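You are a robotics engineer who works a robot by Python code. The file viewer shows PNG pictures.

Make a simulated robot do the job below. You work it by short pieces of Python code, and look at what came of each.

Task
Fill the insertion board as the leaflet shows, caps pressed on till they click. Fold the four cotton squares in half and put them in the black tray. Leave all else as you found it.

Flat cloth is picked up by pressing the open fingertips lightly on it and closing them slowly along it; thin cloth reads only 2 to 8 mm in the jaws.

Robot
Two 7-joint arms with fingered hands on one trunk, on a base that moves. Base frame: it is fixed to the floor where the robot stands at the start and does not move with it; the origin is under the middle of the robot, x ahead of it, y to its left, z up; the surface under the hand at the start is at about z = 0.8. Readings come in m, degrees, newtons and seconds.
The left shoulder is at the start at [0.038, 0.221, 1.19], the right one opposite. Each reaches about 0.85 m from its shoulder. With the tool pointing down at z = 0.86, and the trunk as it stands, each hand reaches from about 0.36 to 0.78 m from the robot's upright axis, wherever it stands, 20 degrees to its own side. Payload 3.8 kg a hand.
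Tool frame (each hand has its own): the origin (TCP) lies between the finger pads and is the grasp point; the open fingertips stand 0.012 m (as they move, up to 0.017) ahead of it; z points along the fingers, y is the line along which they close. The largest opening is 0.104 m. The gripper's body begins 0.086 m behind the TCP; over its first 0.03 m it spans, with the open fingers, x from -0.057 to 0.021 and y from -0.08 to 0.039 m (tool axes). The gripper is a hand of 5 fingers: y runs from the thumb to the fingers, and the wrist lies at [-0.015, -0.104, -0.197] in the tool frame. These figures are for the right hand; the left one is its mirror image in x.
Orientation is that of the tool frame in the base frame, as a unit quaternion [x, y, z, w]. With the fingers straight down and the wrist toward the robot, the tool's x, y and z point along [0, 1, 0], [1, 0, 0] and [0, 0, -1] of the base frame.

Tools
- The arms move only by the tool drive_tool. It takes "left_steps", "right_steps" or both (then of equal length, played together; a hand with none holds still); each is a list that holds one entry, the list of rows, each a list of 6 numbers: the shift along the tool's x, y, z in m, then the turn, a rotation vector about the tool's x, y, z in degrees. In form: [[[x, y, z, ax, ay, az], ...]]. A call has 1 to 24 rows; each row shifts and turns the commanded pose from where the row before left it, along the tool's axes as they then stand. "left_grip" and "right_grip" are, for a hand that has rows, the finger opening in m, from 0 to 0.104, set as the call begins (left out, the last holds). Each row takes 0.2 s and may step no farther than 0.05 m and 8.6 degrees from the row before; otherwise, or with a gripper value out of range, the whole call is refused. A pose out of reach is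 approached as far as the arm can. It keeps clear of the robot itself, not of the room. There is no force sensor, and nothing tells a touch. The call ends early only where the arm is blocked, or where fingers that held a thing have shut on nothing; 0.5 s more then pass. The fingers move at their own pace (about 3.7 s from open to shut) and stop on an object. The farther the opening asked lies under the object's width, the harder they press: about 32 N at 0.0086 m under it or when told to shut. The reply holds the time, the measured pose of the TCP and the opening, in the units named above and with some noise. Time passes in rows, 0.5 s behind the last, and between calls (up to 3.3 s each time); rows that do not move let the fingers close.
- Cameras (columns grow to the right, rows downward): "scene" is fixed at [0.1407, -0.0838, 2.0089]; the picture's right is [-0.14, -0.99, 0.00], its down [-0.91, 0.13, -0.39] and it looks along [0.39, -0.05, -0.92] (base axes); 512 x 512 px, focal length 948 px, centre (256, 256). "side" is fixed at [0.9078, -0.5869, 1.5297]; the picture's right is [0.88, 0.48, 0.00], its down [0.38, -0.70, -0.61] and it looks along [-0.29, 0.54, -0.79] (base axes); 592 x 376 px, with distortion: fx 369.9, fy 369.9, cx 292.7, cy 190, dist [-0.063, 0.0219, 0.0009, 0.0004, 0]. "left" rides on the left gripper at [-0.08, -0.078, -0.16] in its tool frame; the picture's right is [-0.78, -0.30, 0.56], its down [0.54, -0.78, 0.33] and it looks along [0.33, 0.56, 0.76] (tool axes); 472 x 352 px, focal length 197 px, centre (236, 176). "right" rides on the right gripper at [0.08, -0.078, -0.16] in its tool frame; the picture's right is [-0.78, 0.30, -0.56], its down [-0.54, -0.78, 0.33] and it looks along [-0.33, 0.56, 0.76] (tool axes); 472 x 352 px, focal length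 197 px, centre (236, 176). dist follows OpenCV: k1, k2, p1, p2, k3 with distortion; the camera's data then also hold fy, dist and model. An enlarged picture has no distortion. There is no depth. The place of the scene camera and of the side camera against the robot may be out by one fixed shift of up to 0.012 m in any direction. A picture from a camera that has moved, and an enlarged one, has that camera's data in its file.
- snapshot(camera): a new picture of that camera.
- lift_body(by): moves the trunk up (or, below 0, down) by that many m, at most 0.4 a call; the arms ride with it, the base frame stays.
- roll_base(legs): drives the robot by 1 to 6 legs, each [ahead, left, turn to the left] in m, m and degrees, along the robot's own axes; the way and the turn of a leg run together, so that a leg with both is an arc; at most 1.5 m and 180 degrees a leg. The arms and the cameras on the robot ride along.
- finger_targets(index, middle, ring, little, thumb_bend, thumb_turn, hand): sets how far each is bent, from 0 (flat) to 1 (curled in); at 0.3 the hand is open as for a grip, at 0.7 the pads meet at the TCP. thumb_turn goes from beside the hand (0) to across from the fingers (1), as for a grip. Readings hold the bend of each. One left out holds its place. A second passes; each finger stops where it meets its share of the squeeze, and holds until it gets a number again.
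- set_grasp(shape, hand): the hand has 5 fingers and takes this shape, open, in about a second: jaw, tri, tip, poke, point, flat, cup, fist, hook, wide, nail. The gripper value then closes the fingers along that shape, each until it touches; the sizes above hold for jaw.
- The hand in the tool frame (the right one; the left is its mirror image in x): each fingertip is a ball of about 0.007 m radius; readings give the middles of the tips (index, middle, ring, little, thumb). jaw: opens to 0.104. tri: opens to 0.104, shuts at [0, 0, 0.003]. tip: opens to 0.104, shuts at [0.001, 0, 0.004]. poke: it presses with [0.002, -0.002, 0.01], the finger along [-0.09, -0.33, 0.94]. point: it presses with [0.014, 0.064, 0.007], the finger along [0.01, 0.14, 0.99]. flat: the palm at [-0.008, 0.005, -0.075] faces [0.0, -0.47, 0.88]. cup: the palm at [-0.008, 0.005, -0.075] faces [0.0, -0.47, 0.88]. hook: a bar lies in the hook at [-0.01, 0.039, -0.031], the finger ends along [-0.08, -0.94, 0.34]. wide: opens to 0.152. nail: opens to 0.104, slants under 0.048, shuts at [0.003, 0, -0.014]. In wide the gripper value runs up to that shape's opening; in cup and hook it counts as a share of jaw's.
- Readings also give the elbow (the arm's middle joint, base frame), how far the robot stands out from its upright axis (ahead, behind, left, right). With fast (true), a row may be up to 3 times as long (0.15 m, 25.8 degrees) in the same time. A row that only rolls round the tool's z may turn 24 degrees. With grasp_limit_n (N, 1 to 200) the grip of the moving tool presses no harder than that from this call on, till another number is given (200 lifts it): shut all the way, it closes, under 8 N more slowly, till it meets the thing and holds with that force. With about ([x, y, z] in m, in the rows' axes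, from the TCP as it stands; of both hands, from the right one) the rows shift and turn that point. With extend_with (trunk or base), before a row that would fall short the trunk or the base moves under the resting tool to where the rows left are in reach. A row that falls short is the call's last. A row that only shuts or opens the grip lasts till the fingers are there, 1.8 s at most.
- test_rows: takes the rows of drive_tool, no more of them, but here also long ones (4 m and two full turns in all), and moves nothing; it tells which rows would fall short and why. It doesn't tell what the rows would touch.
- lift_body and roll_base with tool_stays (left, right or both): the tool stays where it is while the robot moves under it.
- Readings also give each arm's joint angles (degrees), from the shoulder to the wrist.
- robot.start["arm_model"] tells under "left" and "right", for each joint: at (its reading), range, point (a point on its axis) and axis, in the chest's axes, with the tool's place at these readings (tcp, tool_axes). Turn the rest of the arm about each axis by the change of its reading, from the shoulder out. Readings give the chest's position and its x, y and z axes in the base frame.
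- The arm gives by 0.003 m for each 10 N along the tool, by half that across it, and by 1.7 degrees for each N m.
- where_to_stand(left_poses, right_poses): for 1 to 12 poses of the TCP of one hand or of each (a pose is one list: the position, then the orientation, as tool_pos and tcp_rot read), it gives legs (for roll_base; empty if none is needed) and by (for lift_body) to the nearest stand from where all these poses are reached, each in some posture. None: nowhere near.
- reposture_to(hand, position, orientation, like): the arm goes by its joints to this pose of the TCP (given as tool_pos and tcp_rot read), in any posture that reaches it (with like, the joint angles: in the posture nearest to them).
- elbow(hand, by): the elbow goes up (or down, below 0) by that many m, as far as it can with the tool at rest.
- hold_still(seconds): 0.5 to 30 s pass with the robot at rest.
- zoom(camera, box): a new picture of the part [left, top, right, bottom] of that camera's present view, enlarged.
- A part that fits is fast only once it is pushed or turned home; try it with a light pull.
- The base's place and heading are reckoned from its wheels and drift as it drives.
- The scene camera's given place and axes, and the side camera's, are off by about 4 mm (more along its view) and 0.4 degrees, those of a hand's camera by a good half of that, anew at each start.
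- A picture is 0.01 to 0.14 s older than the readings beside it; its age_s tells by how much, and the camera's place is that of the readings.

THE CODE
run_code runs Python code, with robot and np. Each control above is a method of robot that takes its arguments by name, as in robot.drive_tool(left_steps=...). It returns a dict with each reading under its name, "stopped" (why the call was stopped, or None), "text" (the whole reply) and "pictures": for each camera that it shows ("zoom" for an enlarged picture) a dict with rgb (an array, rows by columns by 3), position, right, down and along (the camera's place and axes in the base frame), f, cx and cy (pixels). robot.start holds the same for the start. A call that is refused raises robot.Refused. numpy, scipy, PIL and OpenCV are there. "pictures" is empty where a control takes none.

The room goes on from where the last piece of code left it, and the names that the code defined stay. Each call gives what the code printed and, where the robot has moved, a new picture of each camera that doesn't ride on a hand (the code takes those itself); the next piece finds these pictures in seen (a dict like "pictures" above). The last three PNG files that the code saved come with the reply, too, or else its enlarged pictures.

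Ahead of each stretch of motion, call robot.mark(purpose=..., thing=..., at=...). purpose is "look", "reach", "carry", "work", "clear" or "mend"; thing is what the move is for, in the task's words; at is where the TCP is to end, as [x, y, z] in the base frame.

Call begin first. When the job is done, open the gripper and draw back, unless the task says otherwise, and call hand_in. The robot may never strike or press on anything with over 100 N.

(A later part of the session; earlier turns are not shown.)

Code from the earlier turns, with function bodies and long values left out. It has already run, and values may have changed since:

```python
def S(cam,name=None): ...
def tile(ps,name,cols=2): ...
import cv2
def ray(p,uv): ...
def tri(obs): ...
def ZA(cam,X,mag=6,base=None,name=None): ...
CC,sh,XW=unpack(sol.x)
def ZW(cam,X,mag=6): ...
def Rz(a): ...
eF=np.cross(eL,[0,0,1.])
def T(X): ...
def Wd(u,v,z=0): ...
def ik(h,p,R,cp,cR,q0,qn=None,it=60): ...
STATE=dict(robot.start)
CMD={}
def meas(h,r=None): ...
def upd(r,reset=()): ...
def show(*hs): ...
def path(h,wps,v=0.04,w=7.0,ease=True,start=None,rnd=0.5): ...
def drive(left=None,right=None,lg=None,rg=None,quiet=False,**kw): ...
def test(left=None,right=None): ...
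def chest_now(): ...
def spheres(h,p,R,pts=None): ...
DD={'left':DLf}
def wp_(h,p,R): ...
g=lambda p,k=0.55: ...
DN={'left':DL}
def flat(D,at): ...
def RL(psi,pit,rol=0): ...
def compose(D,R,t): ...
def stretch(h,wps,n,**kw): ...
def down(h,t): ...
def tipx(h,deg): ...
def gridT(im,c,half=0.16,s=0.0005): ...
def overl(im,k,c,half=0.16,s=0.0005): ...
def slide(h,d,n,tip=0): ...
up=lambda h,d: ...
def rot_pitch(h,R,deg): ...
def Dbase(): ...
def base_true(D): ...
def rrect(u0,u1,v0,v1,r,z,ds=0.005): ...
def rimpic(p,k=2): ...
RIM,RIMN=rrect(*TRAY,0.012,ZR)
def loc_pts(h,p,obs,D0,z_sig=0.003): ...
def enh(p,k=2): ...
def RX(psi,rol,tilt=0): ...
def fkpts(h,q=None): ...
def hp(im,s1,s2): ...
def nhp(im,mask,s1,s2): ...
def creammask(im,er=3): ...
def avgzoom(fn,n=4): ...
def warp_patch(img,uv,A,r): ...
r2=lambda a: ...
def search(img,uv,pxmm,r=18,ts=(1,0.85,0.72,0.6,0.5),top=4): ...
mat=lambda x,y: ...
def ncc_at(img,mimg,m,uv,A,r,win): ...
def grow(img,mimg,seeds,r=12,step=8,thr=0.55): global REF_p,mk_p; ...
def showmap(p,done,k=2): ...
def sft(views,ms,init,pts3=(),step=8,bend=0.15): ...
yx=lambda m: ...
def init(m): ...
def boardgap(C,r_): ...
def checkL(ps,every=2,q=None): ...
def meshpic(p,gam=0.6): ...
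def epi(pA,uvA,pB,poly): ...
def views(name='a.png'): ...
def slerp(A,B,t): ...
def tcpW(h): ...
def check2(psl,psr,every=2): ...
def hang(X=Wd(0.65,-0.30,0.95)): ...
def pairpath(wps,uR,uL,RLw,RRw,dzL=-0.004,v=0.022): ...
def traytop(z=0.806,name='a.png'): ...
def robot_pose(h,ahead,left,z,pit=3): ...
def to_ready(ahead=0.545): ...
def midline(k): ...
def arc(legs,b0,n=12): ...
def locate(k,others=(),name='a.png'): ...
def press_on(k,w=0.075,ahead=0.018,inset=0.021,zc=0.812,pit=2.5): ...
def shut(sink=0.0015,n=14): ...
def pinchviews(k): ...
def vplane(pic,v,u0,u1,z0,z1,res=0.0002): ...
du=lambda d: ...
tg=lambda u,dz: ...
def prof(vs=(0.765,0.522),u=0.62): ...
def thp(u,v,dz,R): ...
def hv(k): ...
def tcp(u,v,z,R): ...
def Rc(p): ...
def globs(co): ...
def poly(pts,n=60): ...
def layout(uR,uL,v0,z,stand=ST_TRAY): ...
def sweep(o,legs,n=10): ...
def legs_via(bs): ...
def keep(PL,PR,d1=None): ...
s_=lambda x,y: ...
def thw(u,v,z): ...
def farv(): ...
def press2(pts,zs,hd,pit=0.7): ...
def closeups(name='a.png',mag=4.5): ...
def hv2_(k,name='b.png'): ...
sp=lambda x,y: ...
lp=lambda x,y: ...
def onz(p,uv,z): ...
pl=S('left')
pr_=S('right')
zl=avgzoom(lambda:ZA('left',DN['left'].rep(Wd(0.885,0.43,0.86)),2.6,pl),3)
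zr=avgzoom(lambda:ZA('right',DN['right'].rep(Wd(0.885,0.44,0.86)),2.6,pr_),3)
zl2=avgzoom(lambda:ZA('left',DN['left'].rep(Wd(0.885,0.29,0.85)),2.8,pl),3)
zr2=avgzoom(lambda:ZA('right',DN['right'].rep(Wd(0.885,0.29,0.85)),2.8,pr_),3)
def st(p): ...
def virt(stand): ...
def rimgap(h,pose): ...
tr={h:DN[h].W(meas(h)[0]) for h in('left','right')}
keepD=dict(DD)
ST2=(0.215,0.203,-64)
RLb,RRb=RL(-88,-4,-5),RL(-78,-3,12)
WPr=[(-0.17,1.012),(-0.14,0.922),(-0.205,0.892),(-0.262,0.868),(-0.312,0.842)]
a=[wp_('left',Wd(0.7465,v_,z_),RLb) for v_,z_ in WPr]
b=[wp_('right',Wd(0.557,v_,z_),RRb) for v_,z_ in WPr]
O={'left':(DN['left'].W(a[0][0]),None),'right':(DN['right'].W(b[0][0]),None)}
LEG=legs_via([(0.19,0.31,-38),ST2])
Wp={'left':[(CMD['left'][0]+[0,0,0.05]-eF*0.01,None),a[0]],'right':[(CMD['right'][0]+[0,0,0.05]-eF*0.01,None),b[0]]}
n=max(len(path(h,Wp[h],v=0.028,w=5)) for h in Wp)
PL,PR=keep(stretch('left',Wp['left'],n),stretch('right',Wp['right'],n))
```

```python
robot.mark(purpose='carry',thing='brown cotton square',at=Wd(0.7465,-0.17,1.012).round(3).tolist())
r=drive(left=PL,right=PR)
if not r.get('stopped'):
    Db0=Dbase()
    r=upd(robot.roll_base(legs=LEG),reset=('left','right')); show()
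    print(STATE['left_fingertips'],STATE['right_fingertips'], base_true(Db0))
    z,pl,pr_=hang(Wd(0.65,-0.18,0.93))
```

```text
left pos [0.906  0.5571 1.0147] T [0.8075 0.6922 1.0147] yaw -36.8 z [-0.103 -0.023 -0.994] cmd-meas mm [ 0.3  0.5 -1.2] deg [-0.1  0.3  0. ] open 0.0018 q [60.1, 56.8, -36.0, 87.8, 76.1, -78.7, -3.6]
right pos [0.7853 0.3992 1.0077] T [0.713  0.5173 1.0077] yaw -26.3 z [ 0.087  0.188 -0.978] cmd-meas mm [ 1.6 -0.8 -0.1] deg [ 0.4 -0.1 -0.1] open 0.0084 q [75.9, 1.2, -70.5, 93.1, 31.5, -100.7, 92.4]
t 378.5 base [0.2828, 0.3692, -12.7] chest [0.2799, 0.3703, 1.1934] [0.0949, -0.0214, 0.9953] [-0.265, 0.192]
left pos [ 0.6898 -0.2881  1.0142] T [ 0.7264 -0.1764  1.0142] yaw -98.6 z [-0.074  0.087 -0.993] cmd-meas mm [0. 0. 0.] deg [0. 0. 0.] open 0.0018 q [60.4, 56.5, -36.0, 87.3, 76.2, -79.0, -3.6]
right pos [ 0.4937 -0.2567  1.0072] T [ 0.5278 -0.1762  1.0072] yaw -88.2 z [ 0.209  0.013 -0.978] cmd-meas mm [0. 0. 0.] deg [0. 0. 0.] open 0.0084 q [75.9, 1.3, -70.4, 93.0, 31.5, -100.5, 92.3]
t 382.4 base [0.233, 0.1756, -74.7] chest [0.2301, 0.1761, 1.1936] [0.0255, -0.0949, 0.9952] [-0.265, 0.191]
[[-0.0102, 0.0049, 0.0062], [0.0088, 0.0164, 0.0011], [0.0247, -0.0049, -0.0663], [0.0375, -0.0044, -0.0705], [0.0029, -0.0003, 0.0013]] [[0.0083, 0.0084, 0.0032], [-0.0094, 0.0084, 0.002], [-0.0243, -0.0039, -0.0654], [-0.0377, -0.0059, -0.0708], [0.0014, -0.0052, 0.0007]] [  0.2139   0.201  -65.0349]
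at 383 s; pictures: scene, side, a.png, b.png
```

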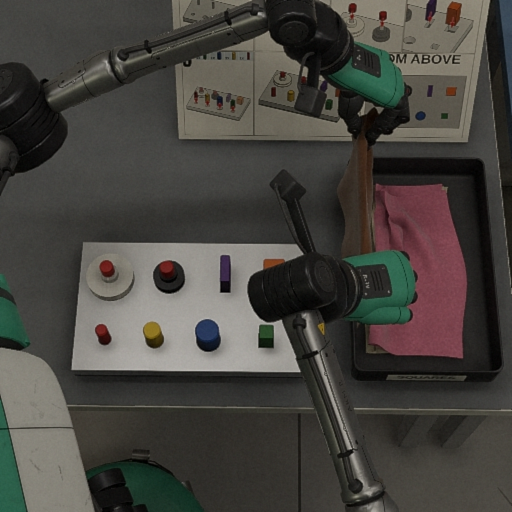

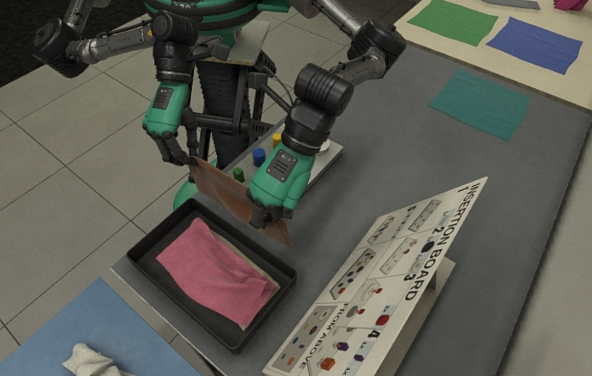

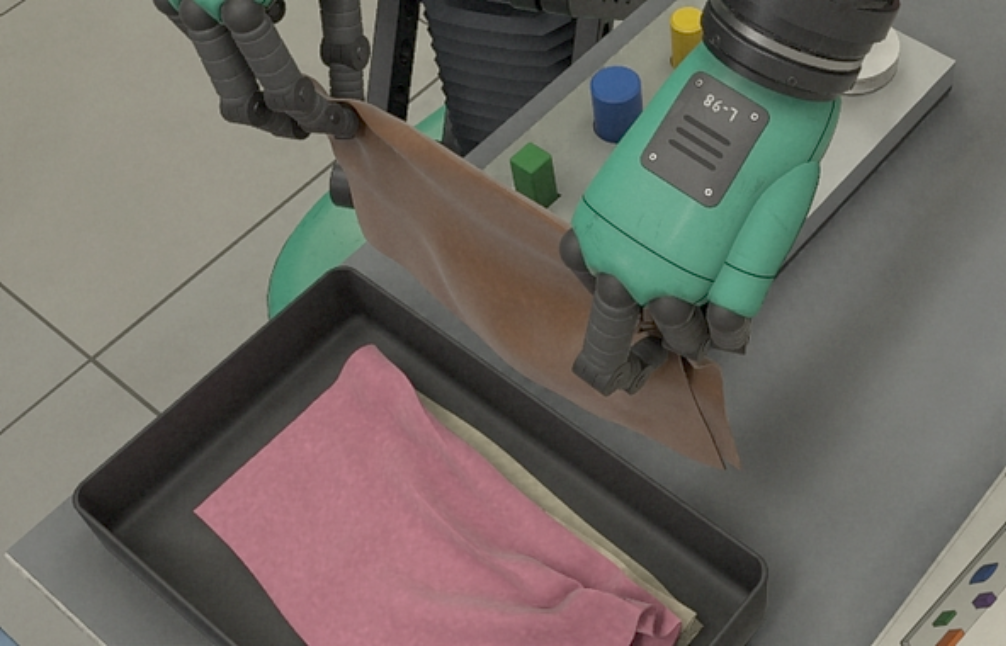

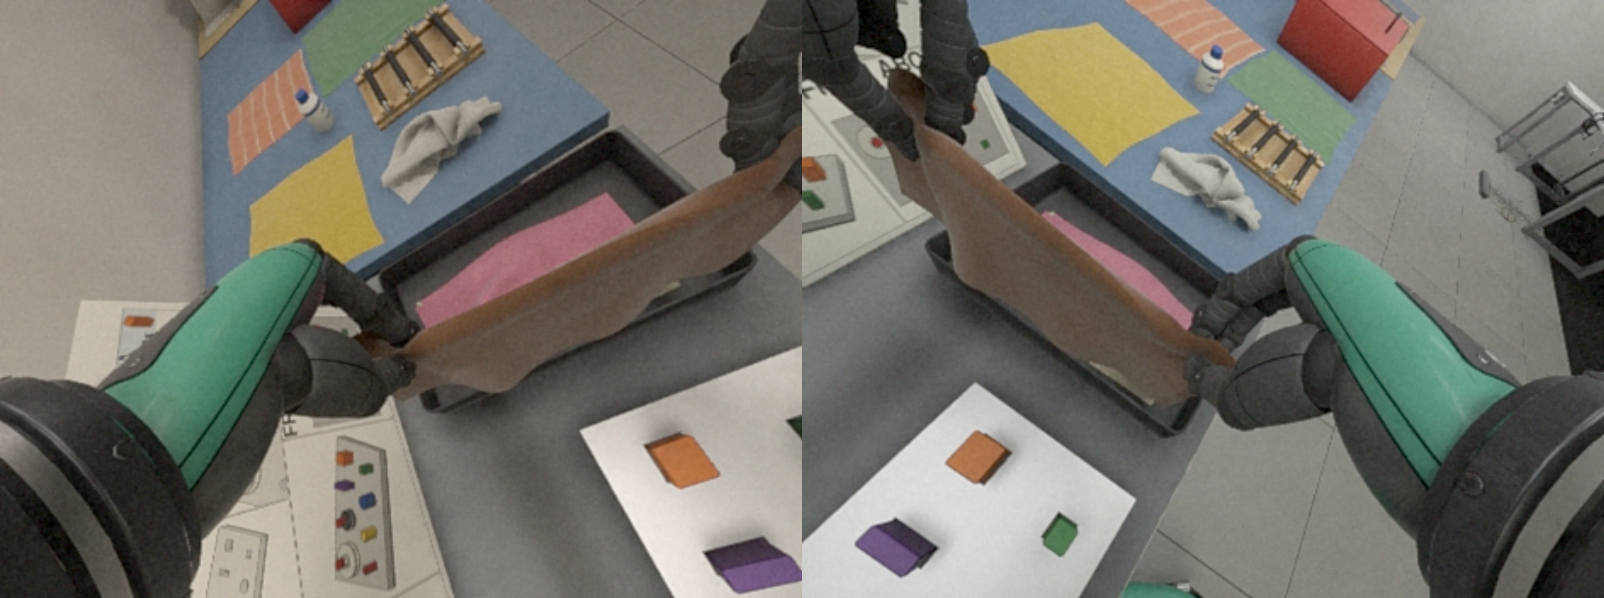

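```python
pl=avgzoom(lambda:S('left'),3); pr_=avgzoom(lambda:S('right'),3)
D0={h:flat(DN[h],meas(h)[0]) for h in('left','right')}
BNR=Wd(0.5015,-0.11,0.8287); PNR=Wd(0.5305,-0.3205,0.807)
DL=loc_pts('left',pl,[(XW['b_fr'],s_(580,431),1),(PNR,s_(607,193),1)],D0['left'])
DR=loc_pts('right',pr_,[(XW['b_fr'],s_(173,383),1),(BNR,s_(333,497),1),(XW['leaf_r'],s_(225,165),1)],D0['right'])
for h,E in(('left',DL),('right',DR)): print(h,T(E.W(meas(h)[0])).round(4), base_true(E).round(3))
tile([rimpic(dict(DL.pic(pl),rgb=pl['rgb'])),rimpic(dict(DR.pic(pr_),rgb=pr_['rgb']))],'a.png',2)
PLc,PRc=DL.pic(pl),DR.pic(pr_)
X,er=tri([(z,(740/1.7,470/1.7)),(PLc,s_(400,400)),(PRc,s_(101,193))]); print('far corner thumb layer',T(X).round(3),np.round(er,4))
for nm,uv in(('far2',(724,468)),('near',(368,243))):
    d=ray(z,np.array(uv)/1.7); print(nm,[T(z['position']+d*(zz_-z['position'][2])/d[2]).round(3) for zz_ in(0.95,0.94,0.93,0.92,0.91,0.90)])
X,er=tri([(z,(368/1.7,243/1.7)),(PRc,s_(358,405))]); print('near corner',T(X).round(3),np.round(er,4))
sc=ZW('scene',Wd(0.72,-0.175,0.95),4); zz2=ZW('side',Wd(0.77,-0.175,0.95),5)
tile([cv2.resize(g(sc,0.6),(760,760)),cv2.resize(g(zz2,0.6),None,fx=2,fy=2)],'b.png',1)
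```

```text
left [1.5 9.4 1. ] [-0.05  0.05  0.91] res [ 0.   0.2 -0.1 -0.4]
right [3.4 4.4 1. ] [-0.06 -0.08  0.7 ] res [ 0.6 -0.6 -0.1  0.7 -0.6 -0.2]
left [ 0.7411 -0.1746  1.0136] [  0.208   0.199 -64.277]
right [ 0.5492 -0.172   1.0126] [  0.214   0.205 -64.182]
far corner thumb layer [ 0.791 -0.175  0.933] [0.002  0.0009 0.0025]
far2 [array([ 0.789, -0.188,  0.95 ]), array([ 0.786, -0.184,  0.94 ]), array([ 0.782, -0.179,  0.93 ]), array([ 0.779, -0.175,  0.92 ]), array([ 0.775, -0.171,  0.91 ]), array([ 0.772, -0.167,  0.9  ])]
near [array([ 0.575, -0.197,  0.95 ]), array([ 0.568, -0.193,  0.94 ]), array([ 0.561, -0.189,  0.93 ]), array([ 0.554, -0.184,  0.92 ]), array([ 0.546, -0.18 ,  0.91 ]), array([ 0.539, -0.176,  0.9  ])]
near corner [ 0.537 -0.174  0.895] [0.0015 0.0015]
at 384 s; pictures: a.png, b.png
```

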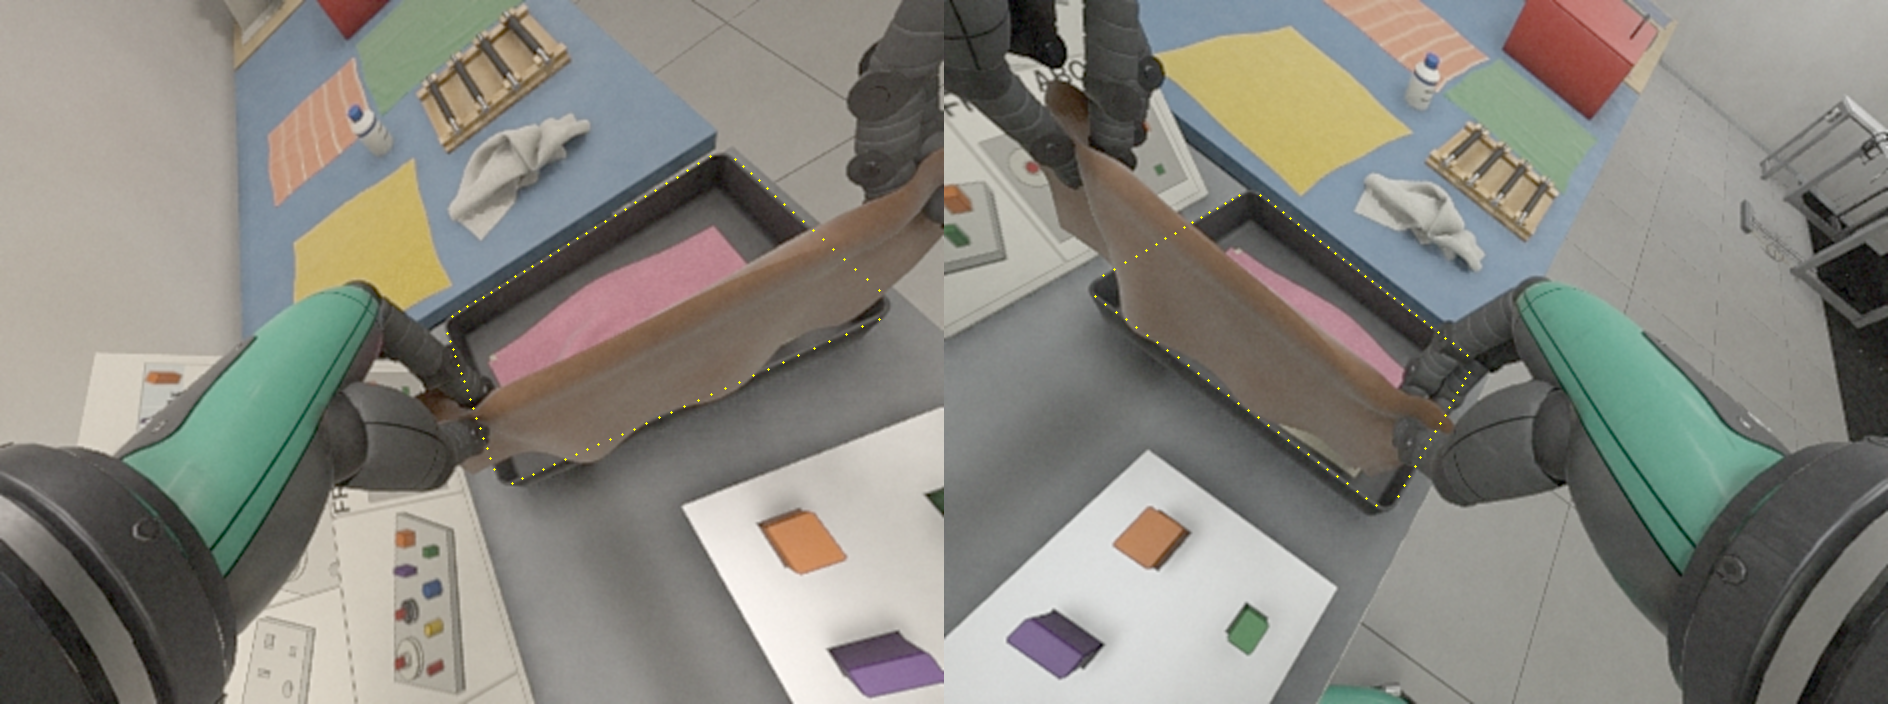

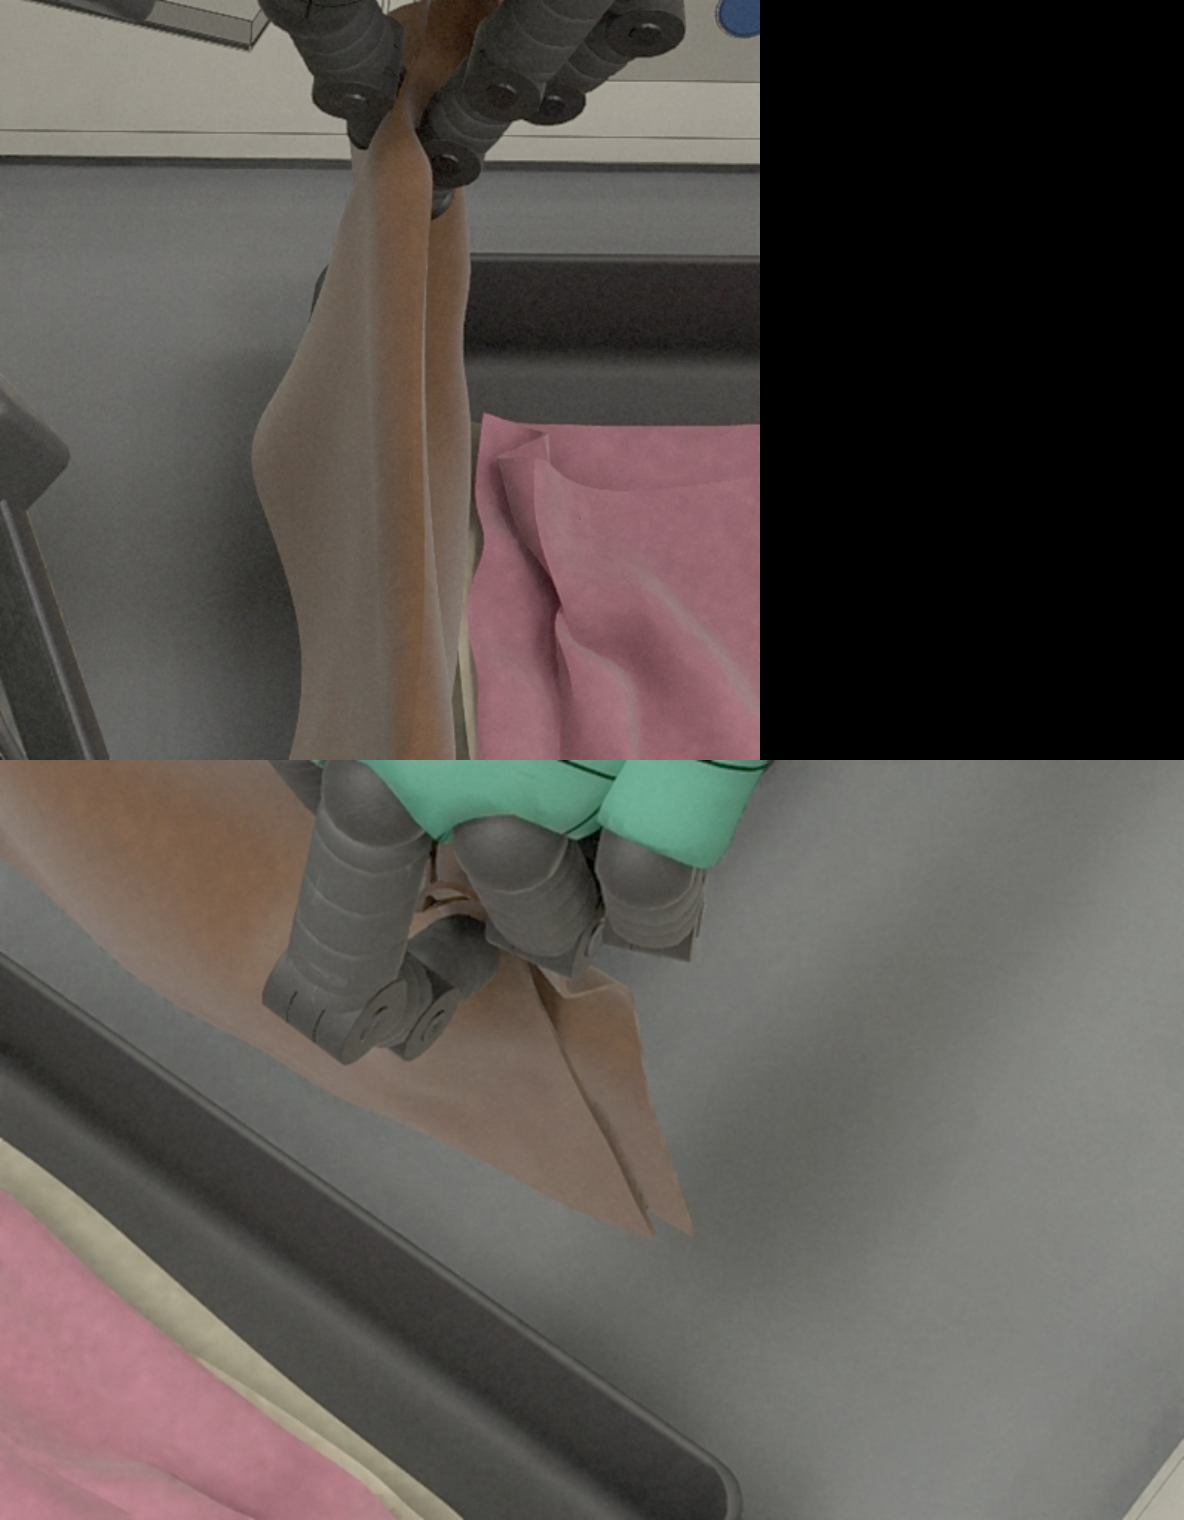

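```python
DD['left']=DN['left']=DL; DD['right']=DN['right']=DR
a=[wp_('left',Wd(0.738,v_,z_),RLb) for v_,z_ in[(-0.142,0.985),(-0.138,0.908),(-0.200,0.884),(-0.254,0.864),(-0.300,0.843)]]
b=[wp_('right',Wd(0.547,v_,z_),RRb) for v_,z_ in[(-0.142,0.99),(-0.140,0.928),(-0.207,0.900),(-0.266,0.873),(-0.313,0.850)]]
n=max(len(path('left',a,v=0.022)),len(path('right',b,v=0.022))); PL,PR=keep(stretch('left',a,n),stretch('right',b,n))
print(n); check2(PL,PR,2); print(rimgap('left',PL[-1]),rimgap('right',PR[-1])); t=test(left=PL,right=PR)
if 'every row is in reach' in t:
    robot.mark(purpose='carry',thing='brown cotton square',at=PL[-1][0].round(3).tolist())
    drive(left=PL,right=PR)
    z,pl,pr_=hang(Wd(0.65,-0.27,0.85)); traytop(0.822,'c.png')
```

```text
14
0 l [ 0.74  -0.165  1.005] e0.000 m38 q2 59 brd 0.18 r [ 0.548 -0.162  1.005] e0.000 m14 q2 1 brd 0.16  gap 0.054 dist 0.192
2 l [ 0.738 -0.142  0.969] e0.000 m44 q2 64 brd 0.15 r [ 0.547 -0.141  0.969] e0.000 m15 q2 1 brd 0.13  gap 0.053 dist 0.192
4 l [ 0.738 -0.141  0.926] e0.000 m49 q2 64 brd 0.11 r [ 0.547 -0.15   0.929] e0.000 m20 q2 3 brd 0.09  gap 0.051 dist 0.192
6 l [ 0.738 -0.17   0.896] e0.000 m51 q2 57 brd 0.09 r [ 0.547 -0.187  0.908] e0.000 m26 q2 5 brd 0.08  gap 0.050 dist 0.192
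8 l [ 0.738 -0.21   0.88 ] e0.000 m51 q2 48 brd 0.10 r [ 0.547 -0.227  0.891] e0.000 m29 q2 6 brd 0.09  gap 0.050 dist 0.192
10 l [ 0.738 -0.251  0.865] e0.000 m52 q2 40 brd 0.12 r [ 0.547 -0.266  0.873] e0.000 m29 q2 6 brd 0.12  gap 0.050 dist 0.192
12 l [ 0.738 -0.291  0.847] e0.000 m45 q2 30 brd 0.14 r [ 0.547 -0.304  0.854] e0.000 m28 q2 5 brd 0.15  gap 0.051 dist 0.192
13 l [ 0.738 -0.3    0.843] e0.000 m41 q2 27 brd 0.15 r [ 0.547 -0.313  0.85 ] e0.000 m28 q2 5 brd 0.16  gap 0.051 dist 0.192
0.011 0.017
every row is in reach
left fingertips at the last pose, as now bent (base frame): [[0.654, -0.413, 0.84], [0.671, -0.427, 0.841], [0.695, -0.414, 0.908], [0.707, -0.416, 0.911], [0.667, -0.41, 0.843]]
right fingertips at the last pose, as now bent (base frame): [[0.475, -0.402, 0.844], [0.458, -0.402, 0.841], [0.428, -0.391, 0.903], [0.415, -0.39, 0.906], [0.467, -0.389, 0.845]]
left pos [ 0.6648 -0.4102  0.8442] T [ 0.7209 -0.301   0.8442] yaw -98.7 z [-0.076  0.088 -0.993] cmd-meas mm [-0.6 -0.6 -0.8] deg [-0.1 -0.2 -0.1] open 0.0018 q [65.4, 26.6, -43.8, 42.0, 66.0, -59.8, -22.2]
right pos [ 0.4669 -0.3929  0.845 ] T [ 0.5227 -0.3149  0.845 ] yaw -87.9 z [ 0.213  0.016 -0.977] cmd-meas mm [-1.3 -1.8 -0.6] deg [-0.   0.  -0.3] open 0.0084 q [67.8, 4.8, -75.9, 65.6, 27.0, -67.8, 82.3]
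t 387.5 base [0.233, 0.1759, -74.6] chest [0.2303, 0.1773, 1.1938] [0.0256, -0.0938, 0.9953] [-0.265, 0.191]
at 388 s; pictures: scene, side, a.png, b.png, c.png
```

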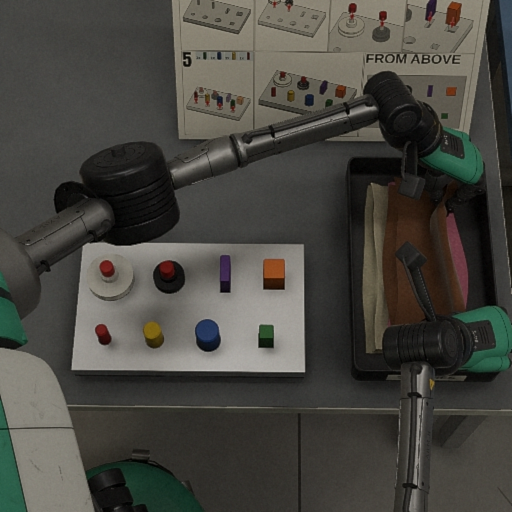

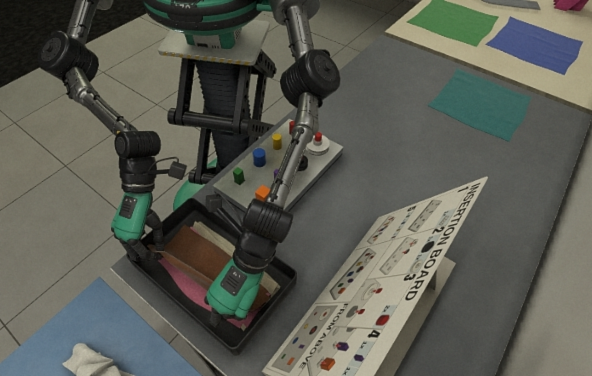

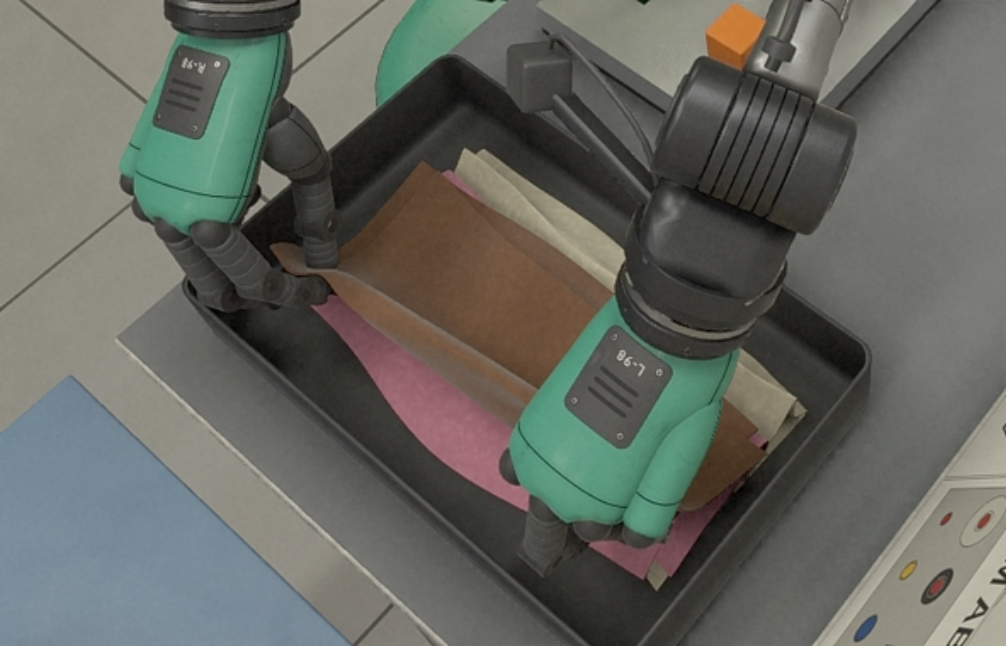

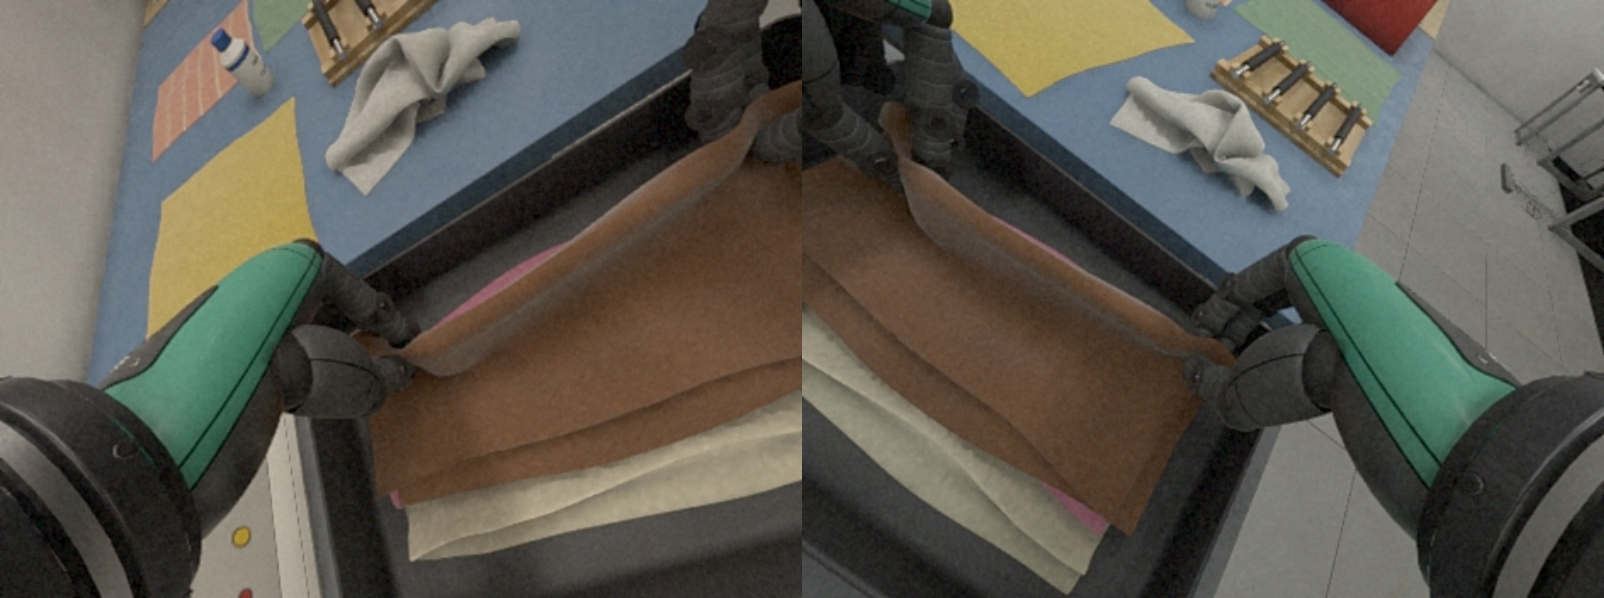

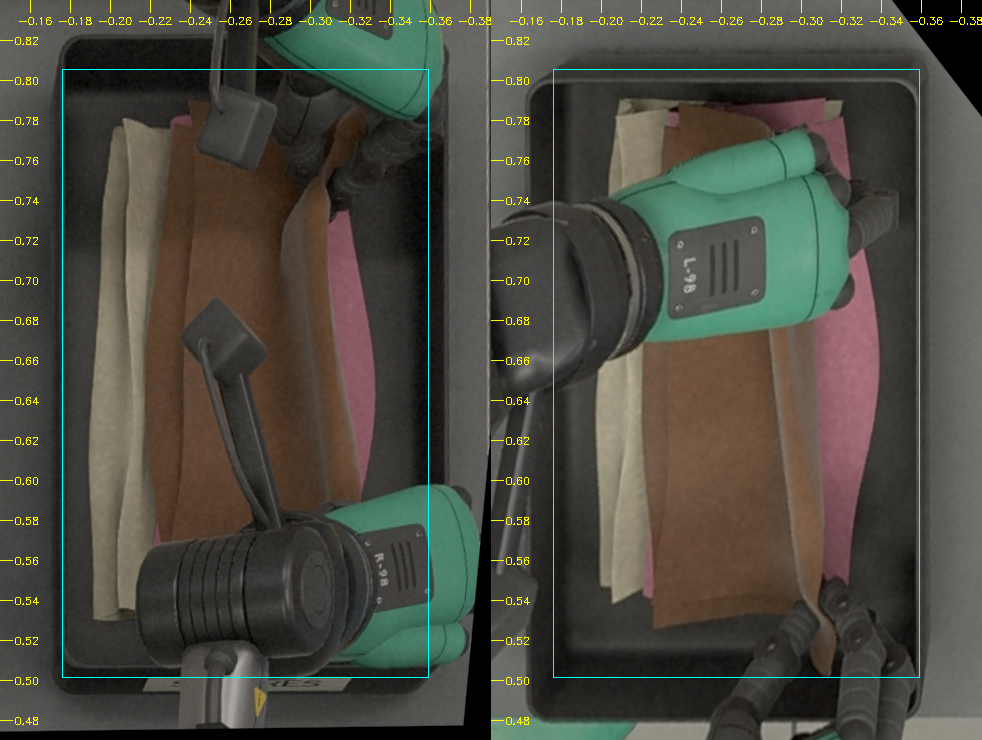

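```python
pl=S('left'); pr_=S('right')
zs=avgzoom(lambda:ZW('side',Wd(0.785,-0.25,0.82),6),3); zn=avgzoom(lambda:ZW('side',Wd(0.54,-0.24,0.82),6),3)
zl=avgzoom(lambda:ZA('left',DN['left'].rep(Wd(0.76,-0.225,0.82)),3.5,pl),3); zr=avgzoom(lambda:ZA('right',DN['right'].rep(Wd(0.56,-0.222,0.82)),3.5,pr_),3)
tile([cv2.resize(g(x,0.55),(944,606)) for x in(zs,zn)]+[cv2.resize(g(x,0.55),None,fx=2,fy=2) for x in(zl,zr)],'a.png',2)
```

```text
at 388 s; pictures: a.png
```

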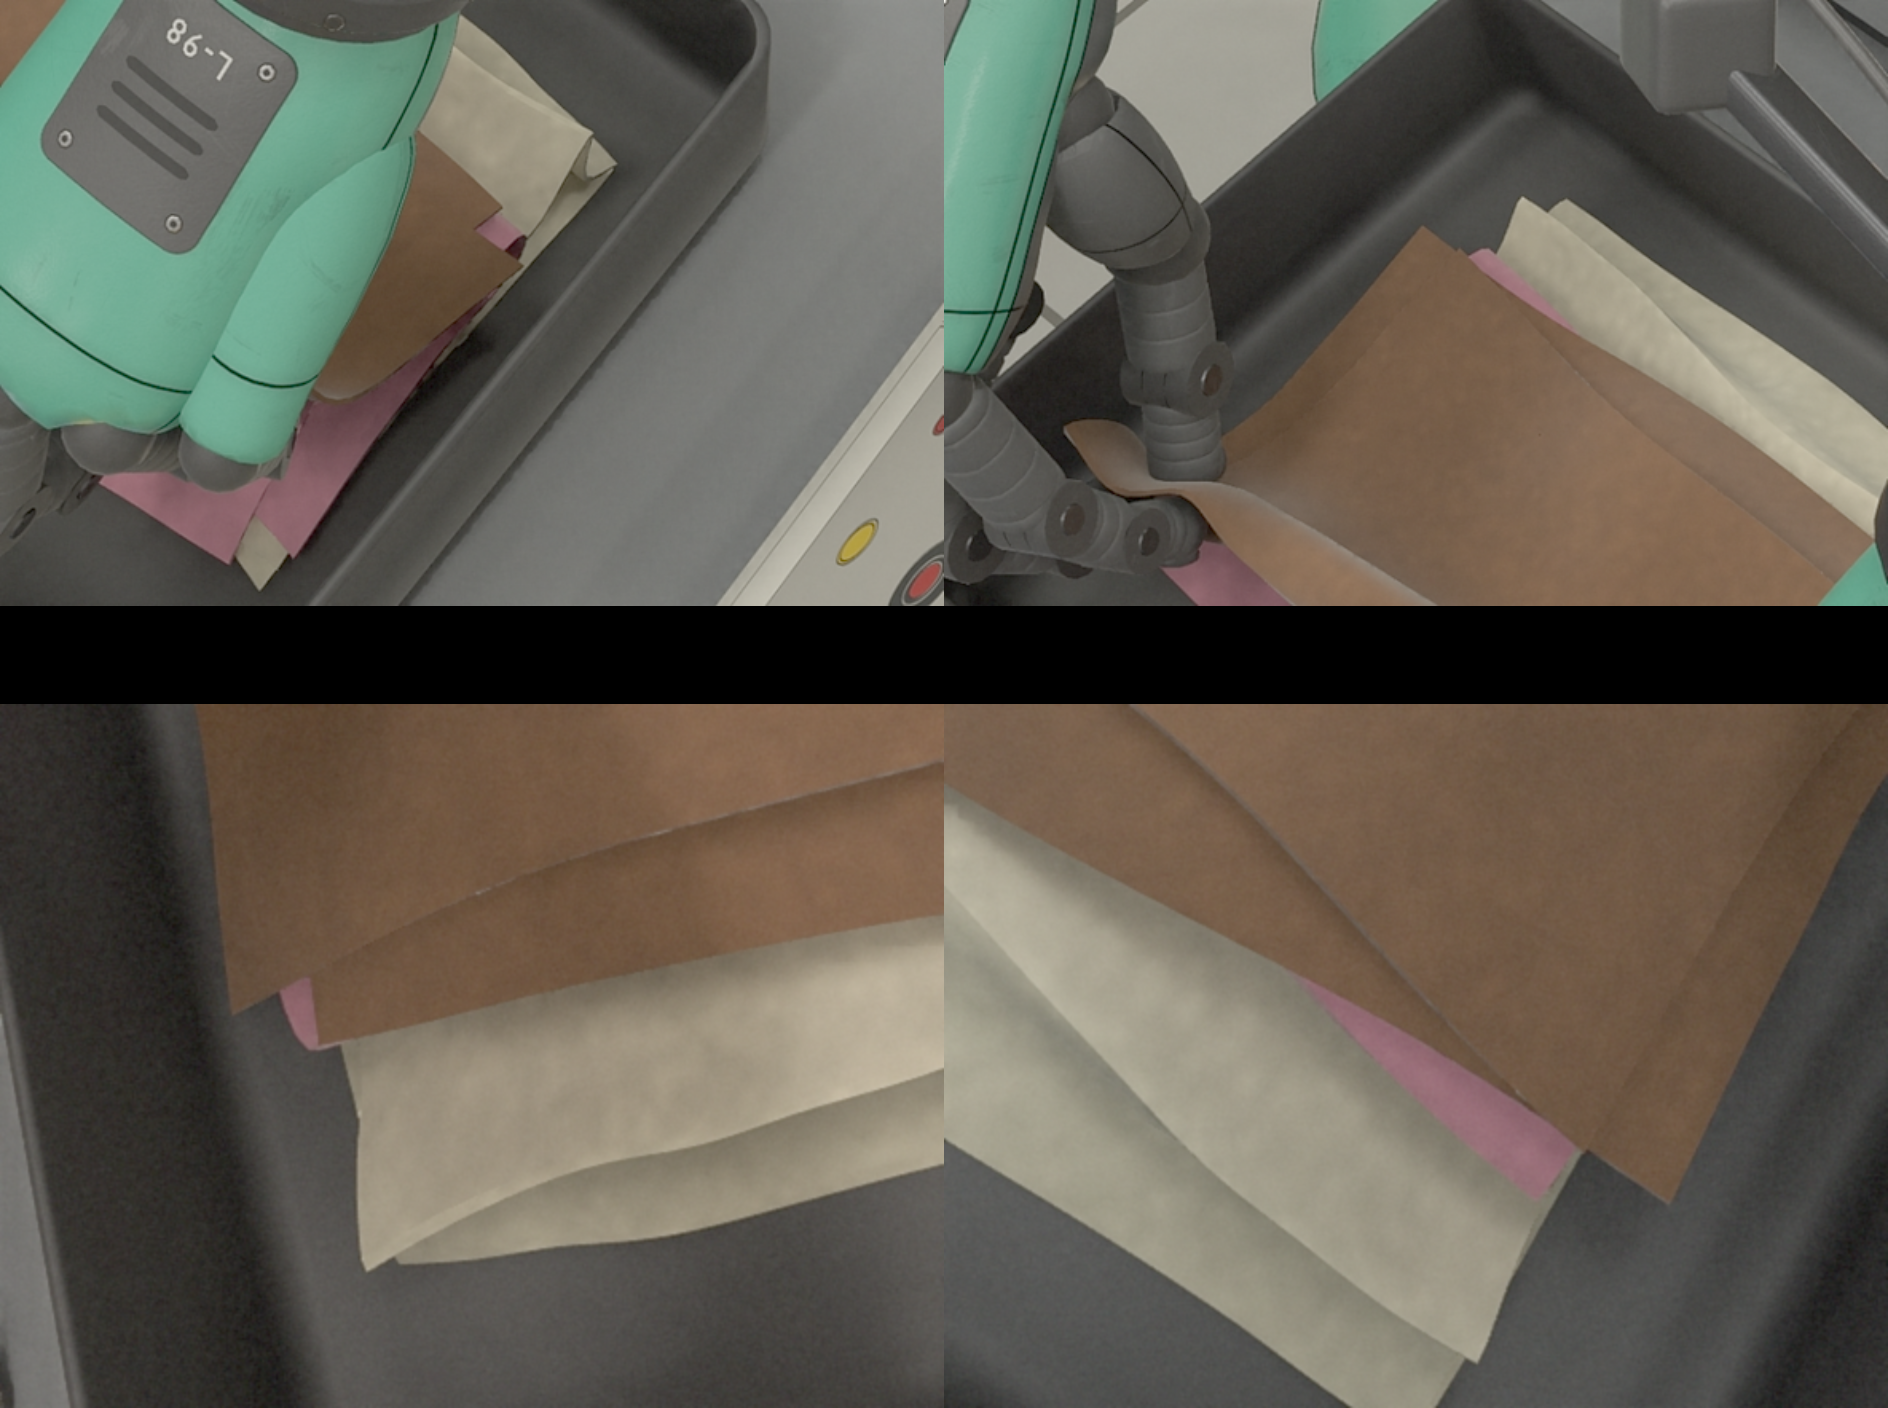

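```python
a=[wp_('left',Wd(0.738,v_,z_),RLb) for v_,z_ in[(-0.272,0.880),(-0.236,0.908),(-0.208,0.925),(-0.196,0.955)]]
b=[wp_('right',Wd(0.547,v_,z_),RRb) for v_,z_ in[(-0.280,0.896),(-0.238,0.930),(-0.207,0.950),(-0.196,0.975)]]
n=max(len(path('left',a,v=0.022)),len(path('right',b,v=0.022))); PL,PR=keep(stretch('left',a,n),stretch('right',b,n),0.1915)
check2(PL,PR,3)
robot.mark(purpose='mend',thing='brown cotton square',at=PL[-1][0].round(3).tolist())
drive(left=PL,right=PR)
z,pl,pr_=hang(Wd(0.65,-0.25,0.86)); traytop(0.818,'c.png')
```

```text
0 l [ 0.738 -0.293  0.852] e0.000 m45 q2 29 brd 0.14 r [ 0.547 -0.305  0.861] e0.000 m28 q2 5 brd 0.15  gap 0.051 dist 0.192
3 l [ 0.738 -0.253  0.894] e0.000 m48 q2 40 brd 0.14 r [ 0.547 -0.263  0.909] e0.000 m30 q2 7 brd 0.13  gap 0.052 dist 0.192
6 l [ 0.738 -0.208  0.93 ] e0.000 m44 q2 49 brd 0.13 r [ 0.547 -0.211  0.948] e0.000 m25 q2 5 brd 0.12  gap 0.053 dist 0.192
8 l [ 0.738 -0.196  0.955] e0.000 m42 q2 52 brd 0.15 r [ 0.547 -0.196  0.975] e0.000 m21 q2 4 brd 0.14  gap 0.054 dist 0.192
left pos [ 0.6834 -0.3071  0.9564] T [ 0.7231 -0.1962  0.9564] yaw -98.6 z [-0.074  0.087 -0.993] cmd-meas mm [-0.8 -1.4 -0.8] deg [-0.1 -0.1 -0.2] open 0.0018 q [56.6, 52.6, -38.1, 83.4, 72.7, -72.9, -5.4]
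right pos [ 0.488  -0.2783  0.9701] T [ 0.5256 -0.1984  0.9701] yaw -88.1 z [ 0.215  0.013 -0.977] cmd-meas mm [-0.6 -1.6 -0.6] deg [ 0.1  0.1 -0. ] open 0.0084 q [74.0, 4.4, -73.2, 91.2, 30.5, -94.2, 92.0]
t 390.4 base [0.233, 0.1759, -74.6] chest [0.2304, 0.1775, 1.1932] [0.0259, -0.0944, 0.9952] [-0.265, 0.191]
at 391 s; pictures: scene, side, a.png, b.png, c.png
```

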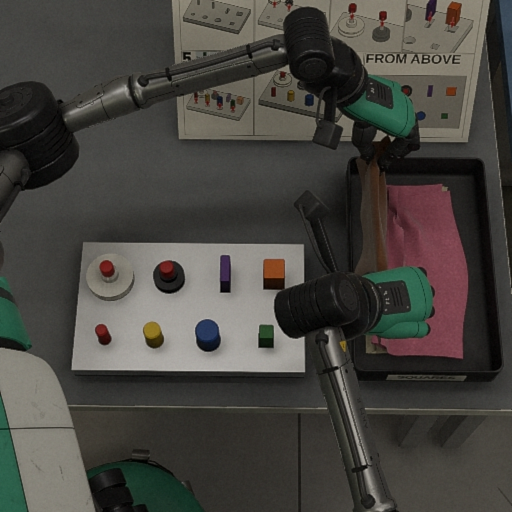

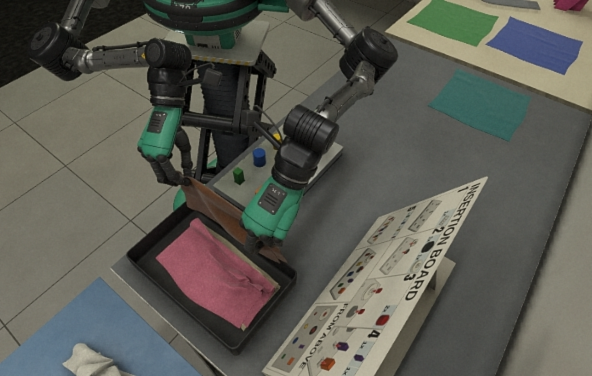

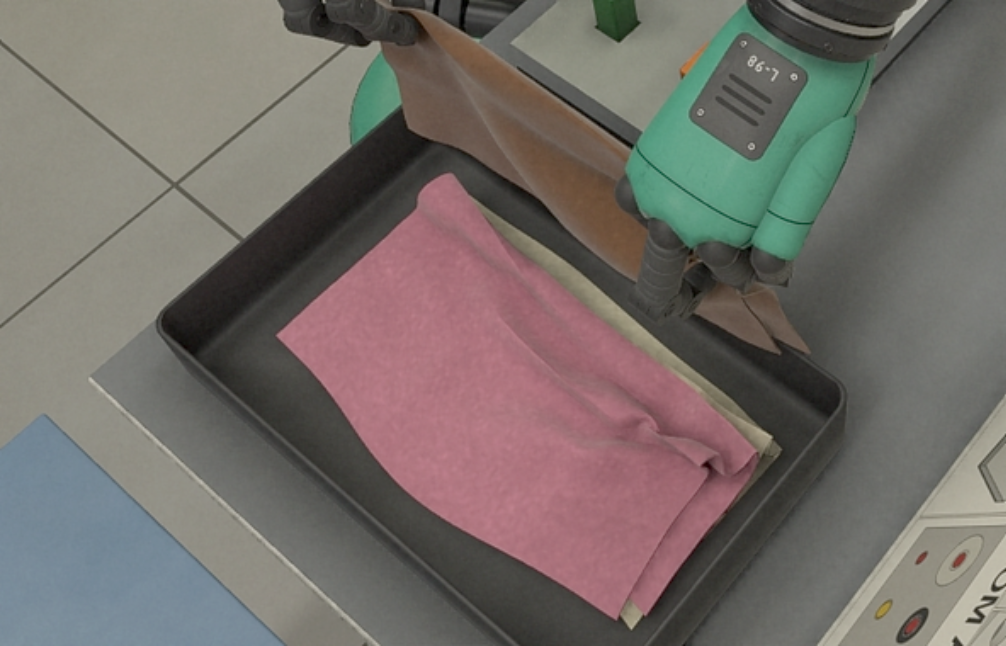

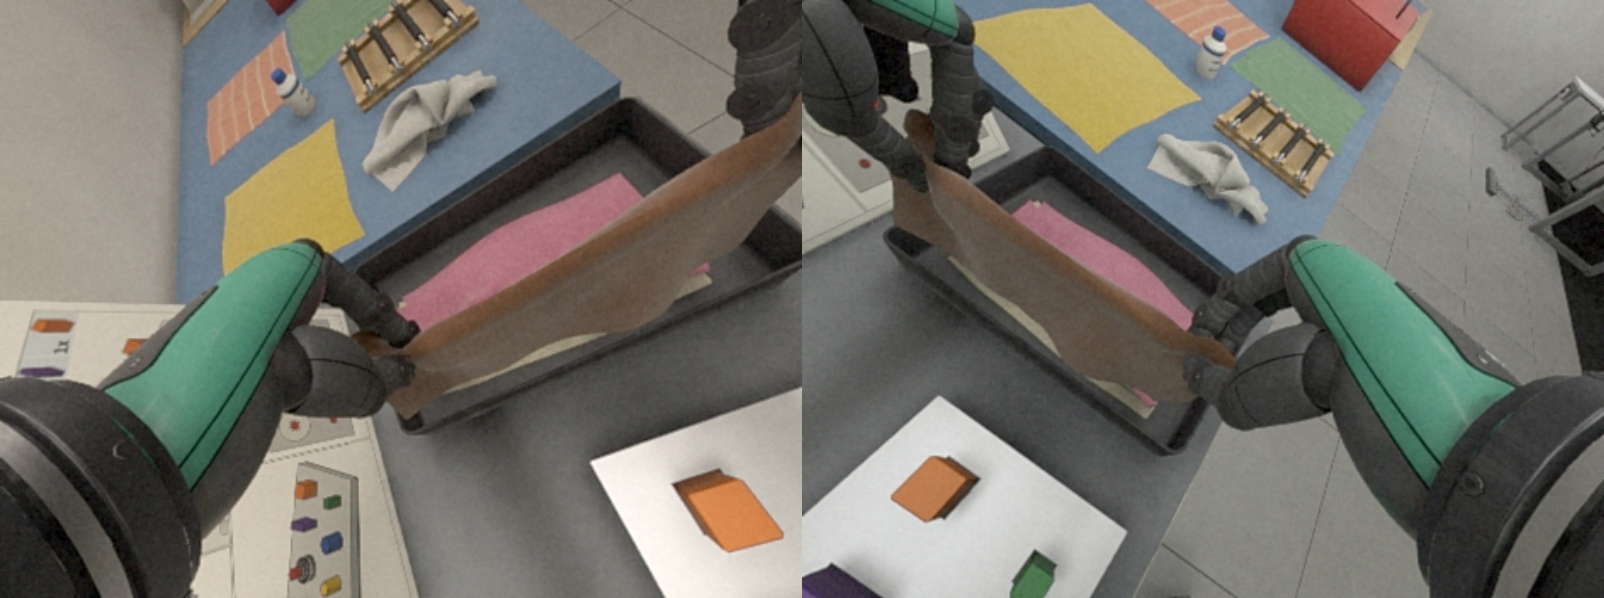

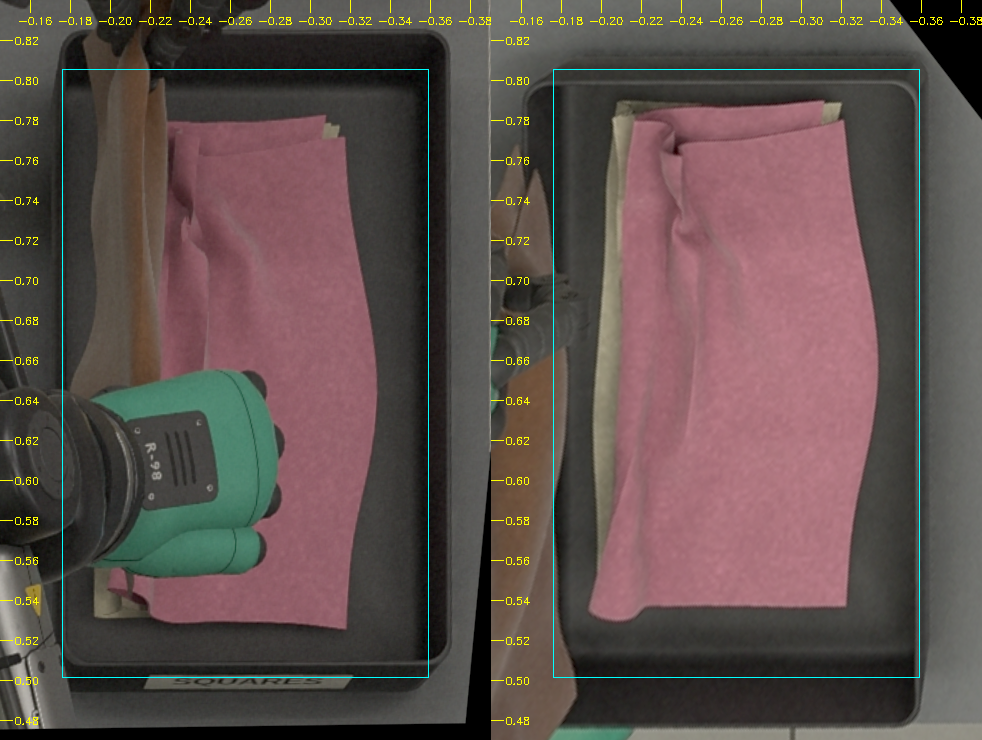

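```python
a=[wp_('left',Wd(0.738,v_,z_),RLb) for v_,z_ in[(-0.203,0.928),(-0.218,0.909),(-0.272,0.858),(-0.294,0.842)]]
b=[wp_('right',Wd(0.547,v_,z_),RRb) for v_,z_ in[(-0.200,0.956),(-0.214,0.938),(-0.285,0.868),(-0.307,0.849)]]
n=max(len(path('left',a,v=0.017)),len(path('right',b,v=0.017))); PL,PR=keep(stretch('left',a,n),stretch('right',b,n),0.1915)
check2(PL,PR,2)
robot.mark(purpose='carry',thing='brown cotton square',at=PL[-1][0].round(3).tolist())
drive(left=PL,right=PR)
z,pl,pr_=hang(Wd(0.65,-0.25,0.84)); traytop(0.822,'c.png')
```

```text
0 l [ 0.738 -0.198  0.946] e0.000 m43 q2 52 brd 0.14 r [ 0.547 -0.198  0.965] e0.000 m22 q2 5 brd 0.13  gap 0.054 dist 0.192
2 l [ 0.738 -0.21   0.919] e0.000 m46 q2 49 brd 0.12 r [ 0.547 -0.216  0.937] e0.000 m27 q2 6 brd 0.12  gap 0.053 dist 0.192
4 l [ 0.738 -0.231  0.896] e0.000 m48 q2 44 brd 0.12 r [ 0.547 -0.24   0.913] e0.000 m30 q2 7 brd 0.12  gap 0.052 dist 0.192
6 l [ 0.738 -0.254  0.875] e0.000 m51 q2 39 brd 0.13 r [ 0.547 -0.264  0.889] e0.000 m30 q2 7 brd 0.12  gap 0.051 dist 0.192
8 l [ 0.738 -0.276  0.855] e0.000 m52 q2 33 brd 0.14 r [ 0.547 -0.288  0.865] e0.000 m29 q2 6 brd 0.14  gap 0.051 dist 0.192
10 l [ 0.738 -0.294  0.842] e0.000 m43 q2 28 brd 0.14 r [ 0.547 -0.307  0.849] e0.000 m28 q2 5 brd 0.15  gap 0.050 dist 0.192
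left pos [ 0.6655 -0.4035  0.8435] T [ 0.7205 -0.2942  0.8435] yaw -98.7 z [-0.074  0.088 -0.993] cmd-meas mm [-0.3 -1.4 -1.1] deg [-0.1 -0.1 -0.1] open 0.0018 q [63.9, 28.5, -43.8, 45.5, 66.0, -60.0, -20.7]
right pos [ 0.4672 -0.3871  0.844 ] T [ 0.5221 -0.3091  0.844 ] yaw -87.9 z [ 0.213  0.014 -0.977] cmd-meas mm [-0.5 -1.7 -0.6] deg [ 0.1  0.  -0.3] open 0.0084 q [67.6, 5.1, -76.3, 66.9, 26.7, -68.4, 83.2]
t 393.2 base [0.233, 0.1759, -74.6] chest [0.2305, 0.1776, 1.1939] [0.0257, -0.0936, 0.9953] [-0.265, 0.191]
at 393 s; pictures: scene, side, a.png, b.png, c.png
```

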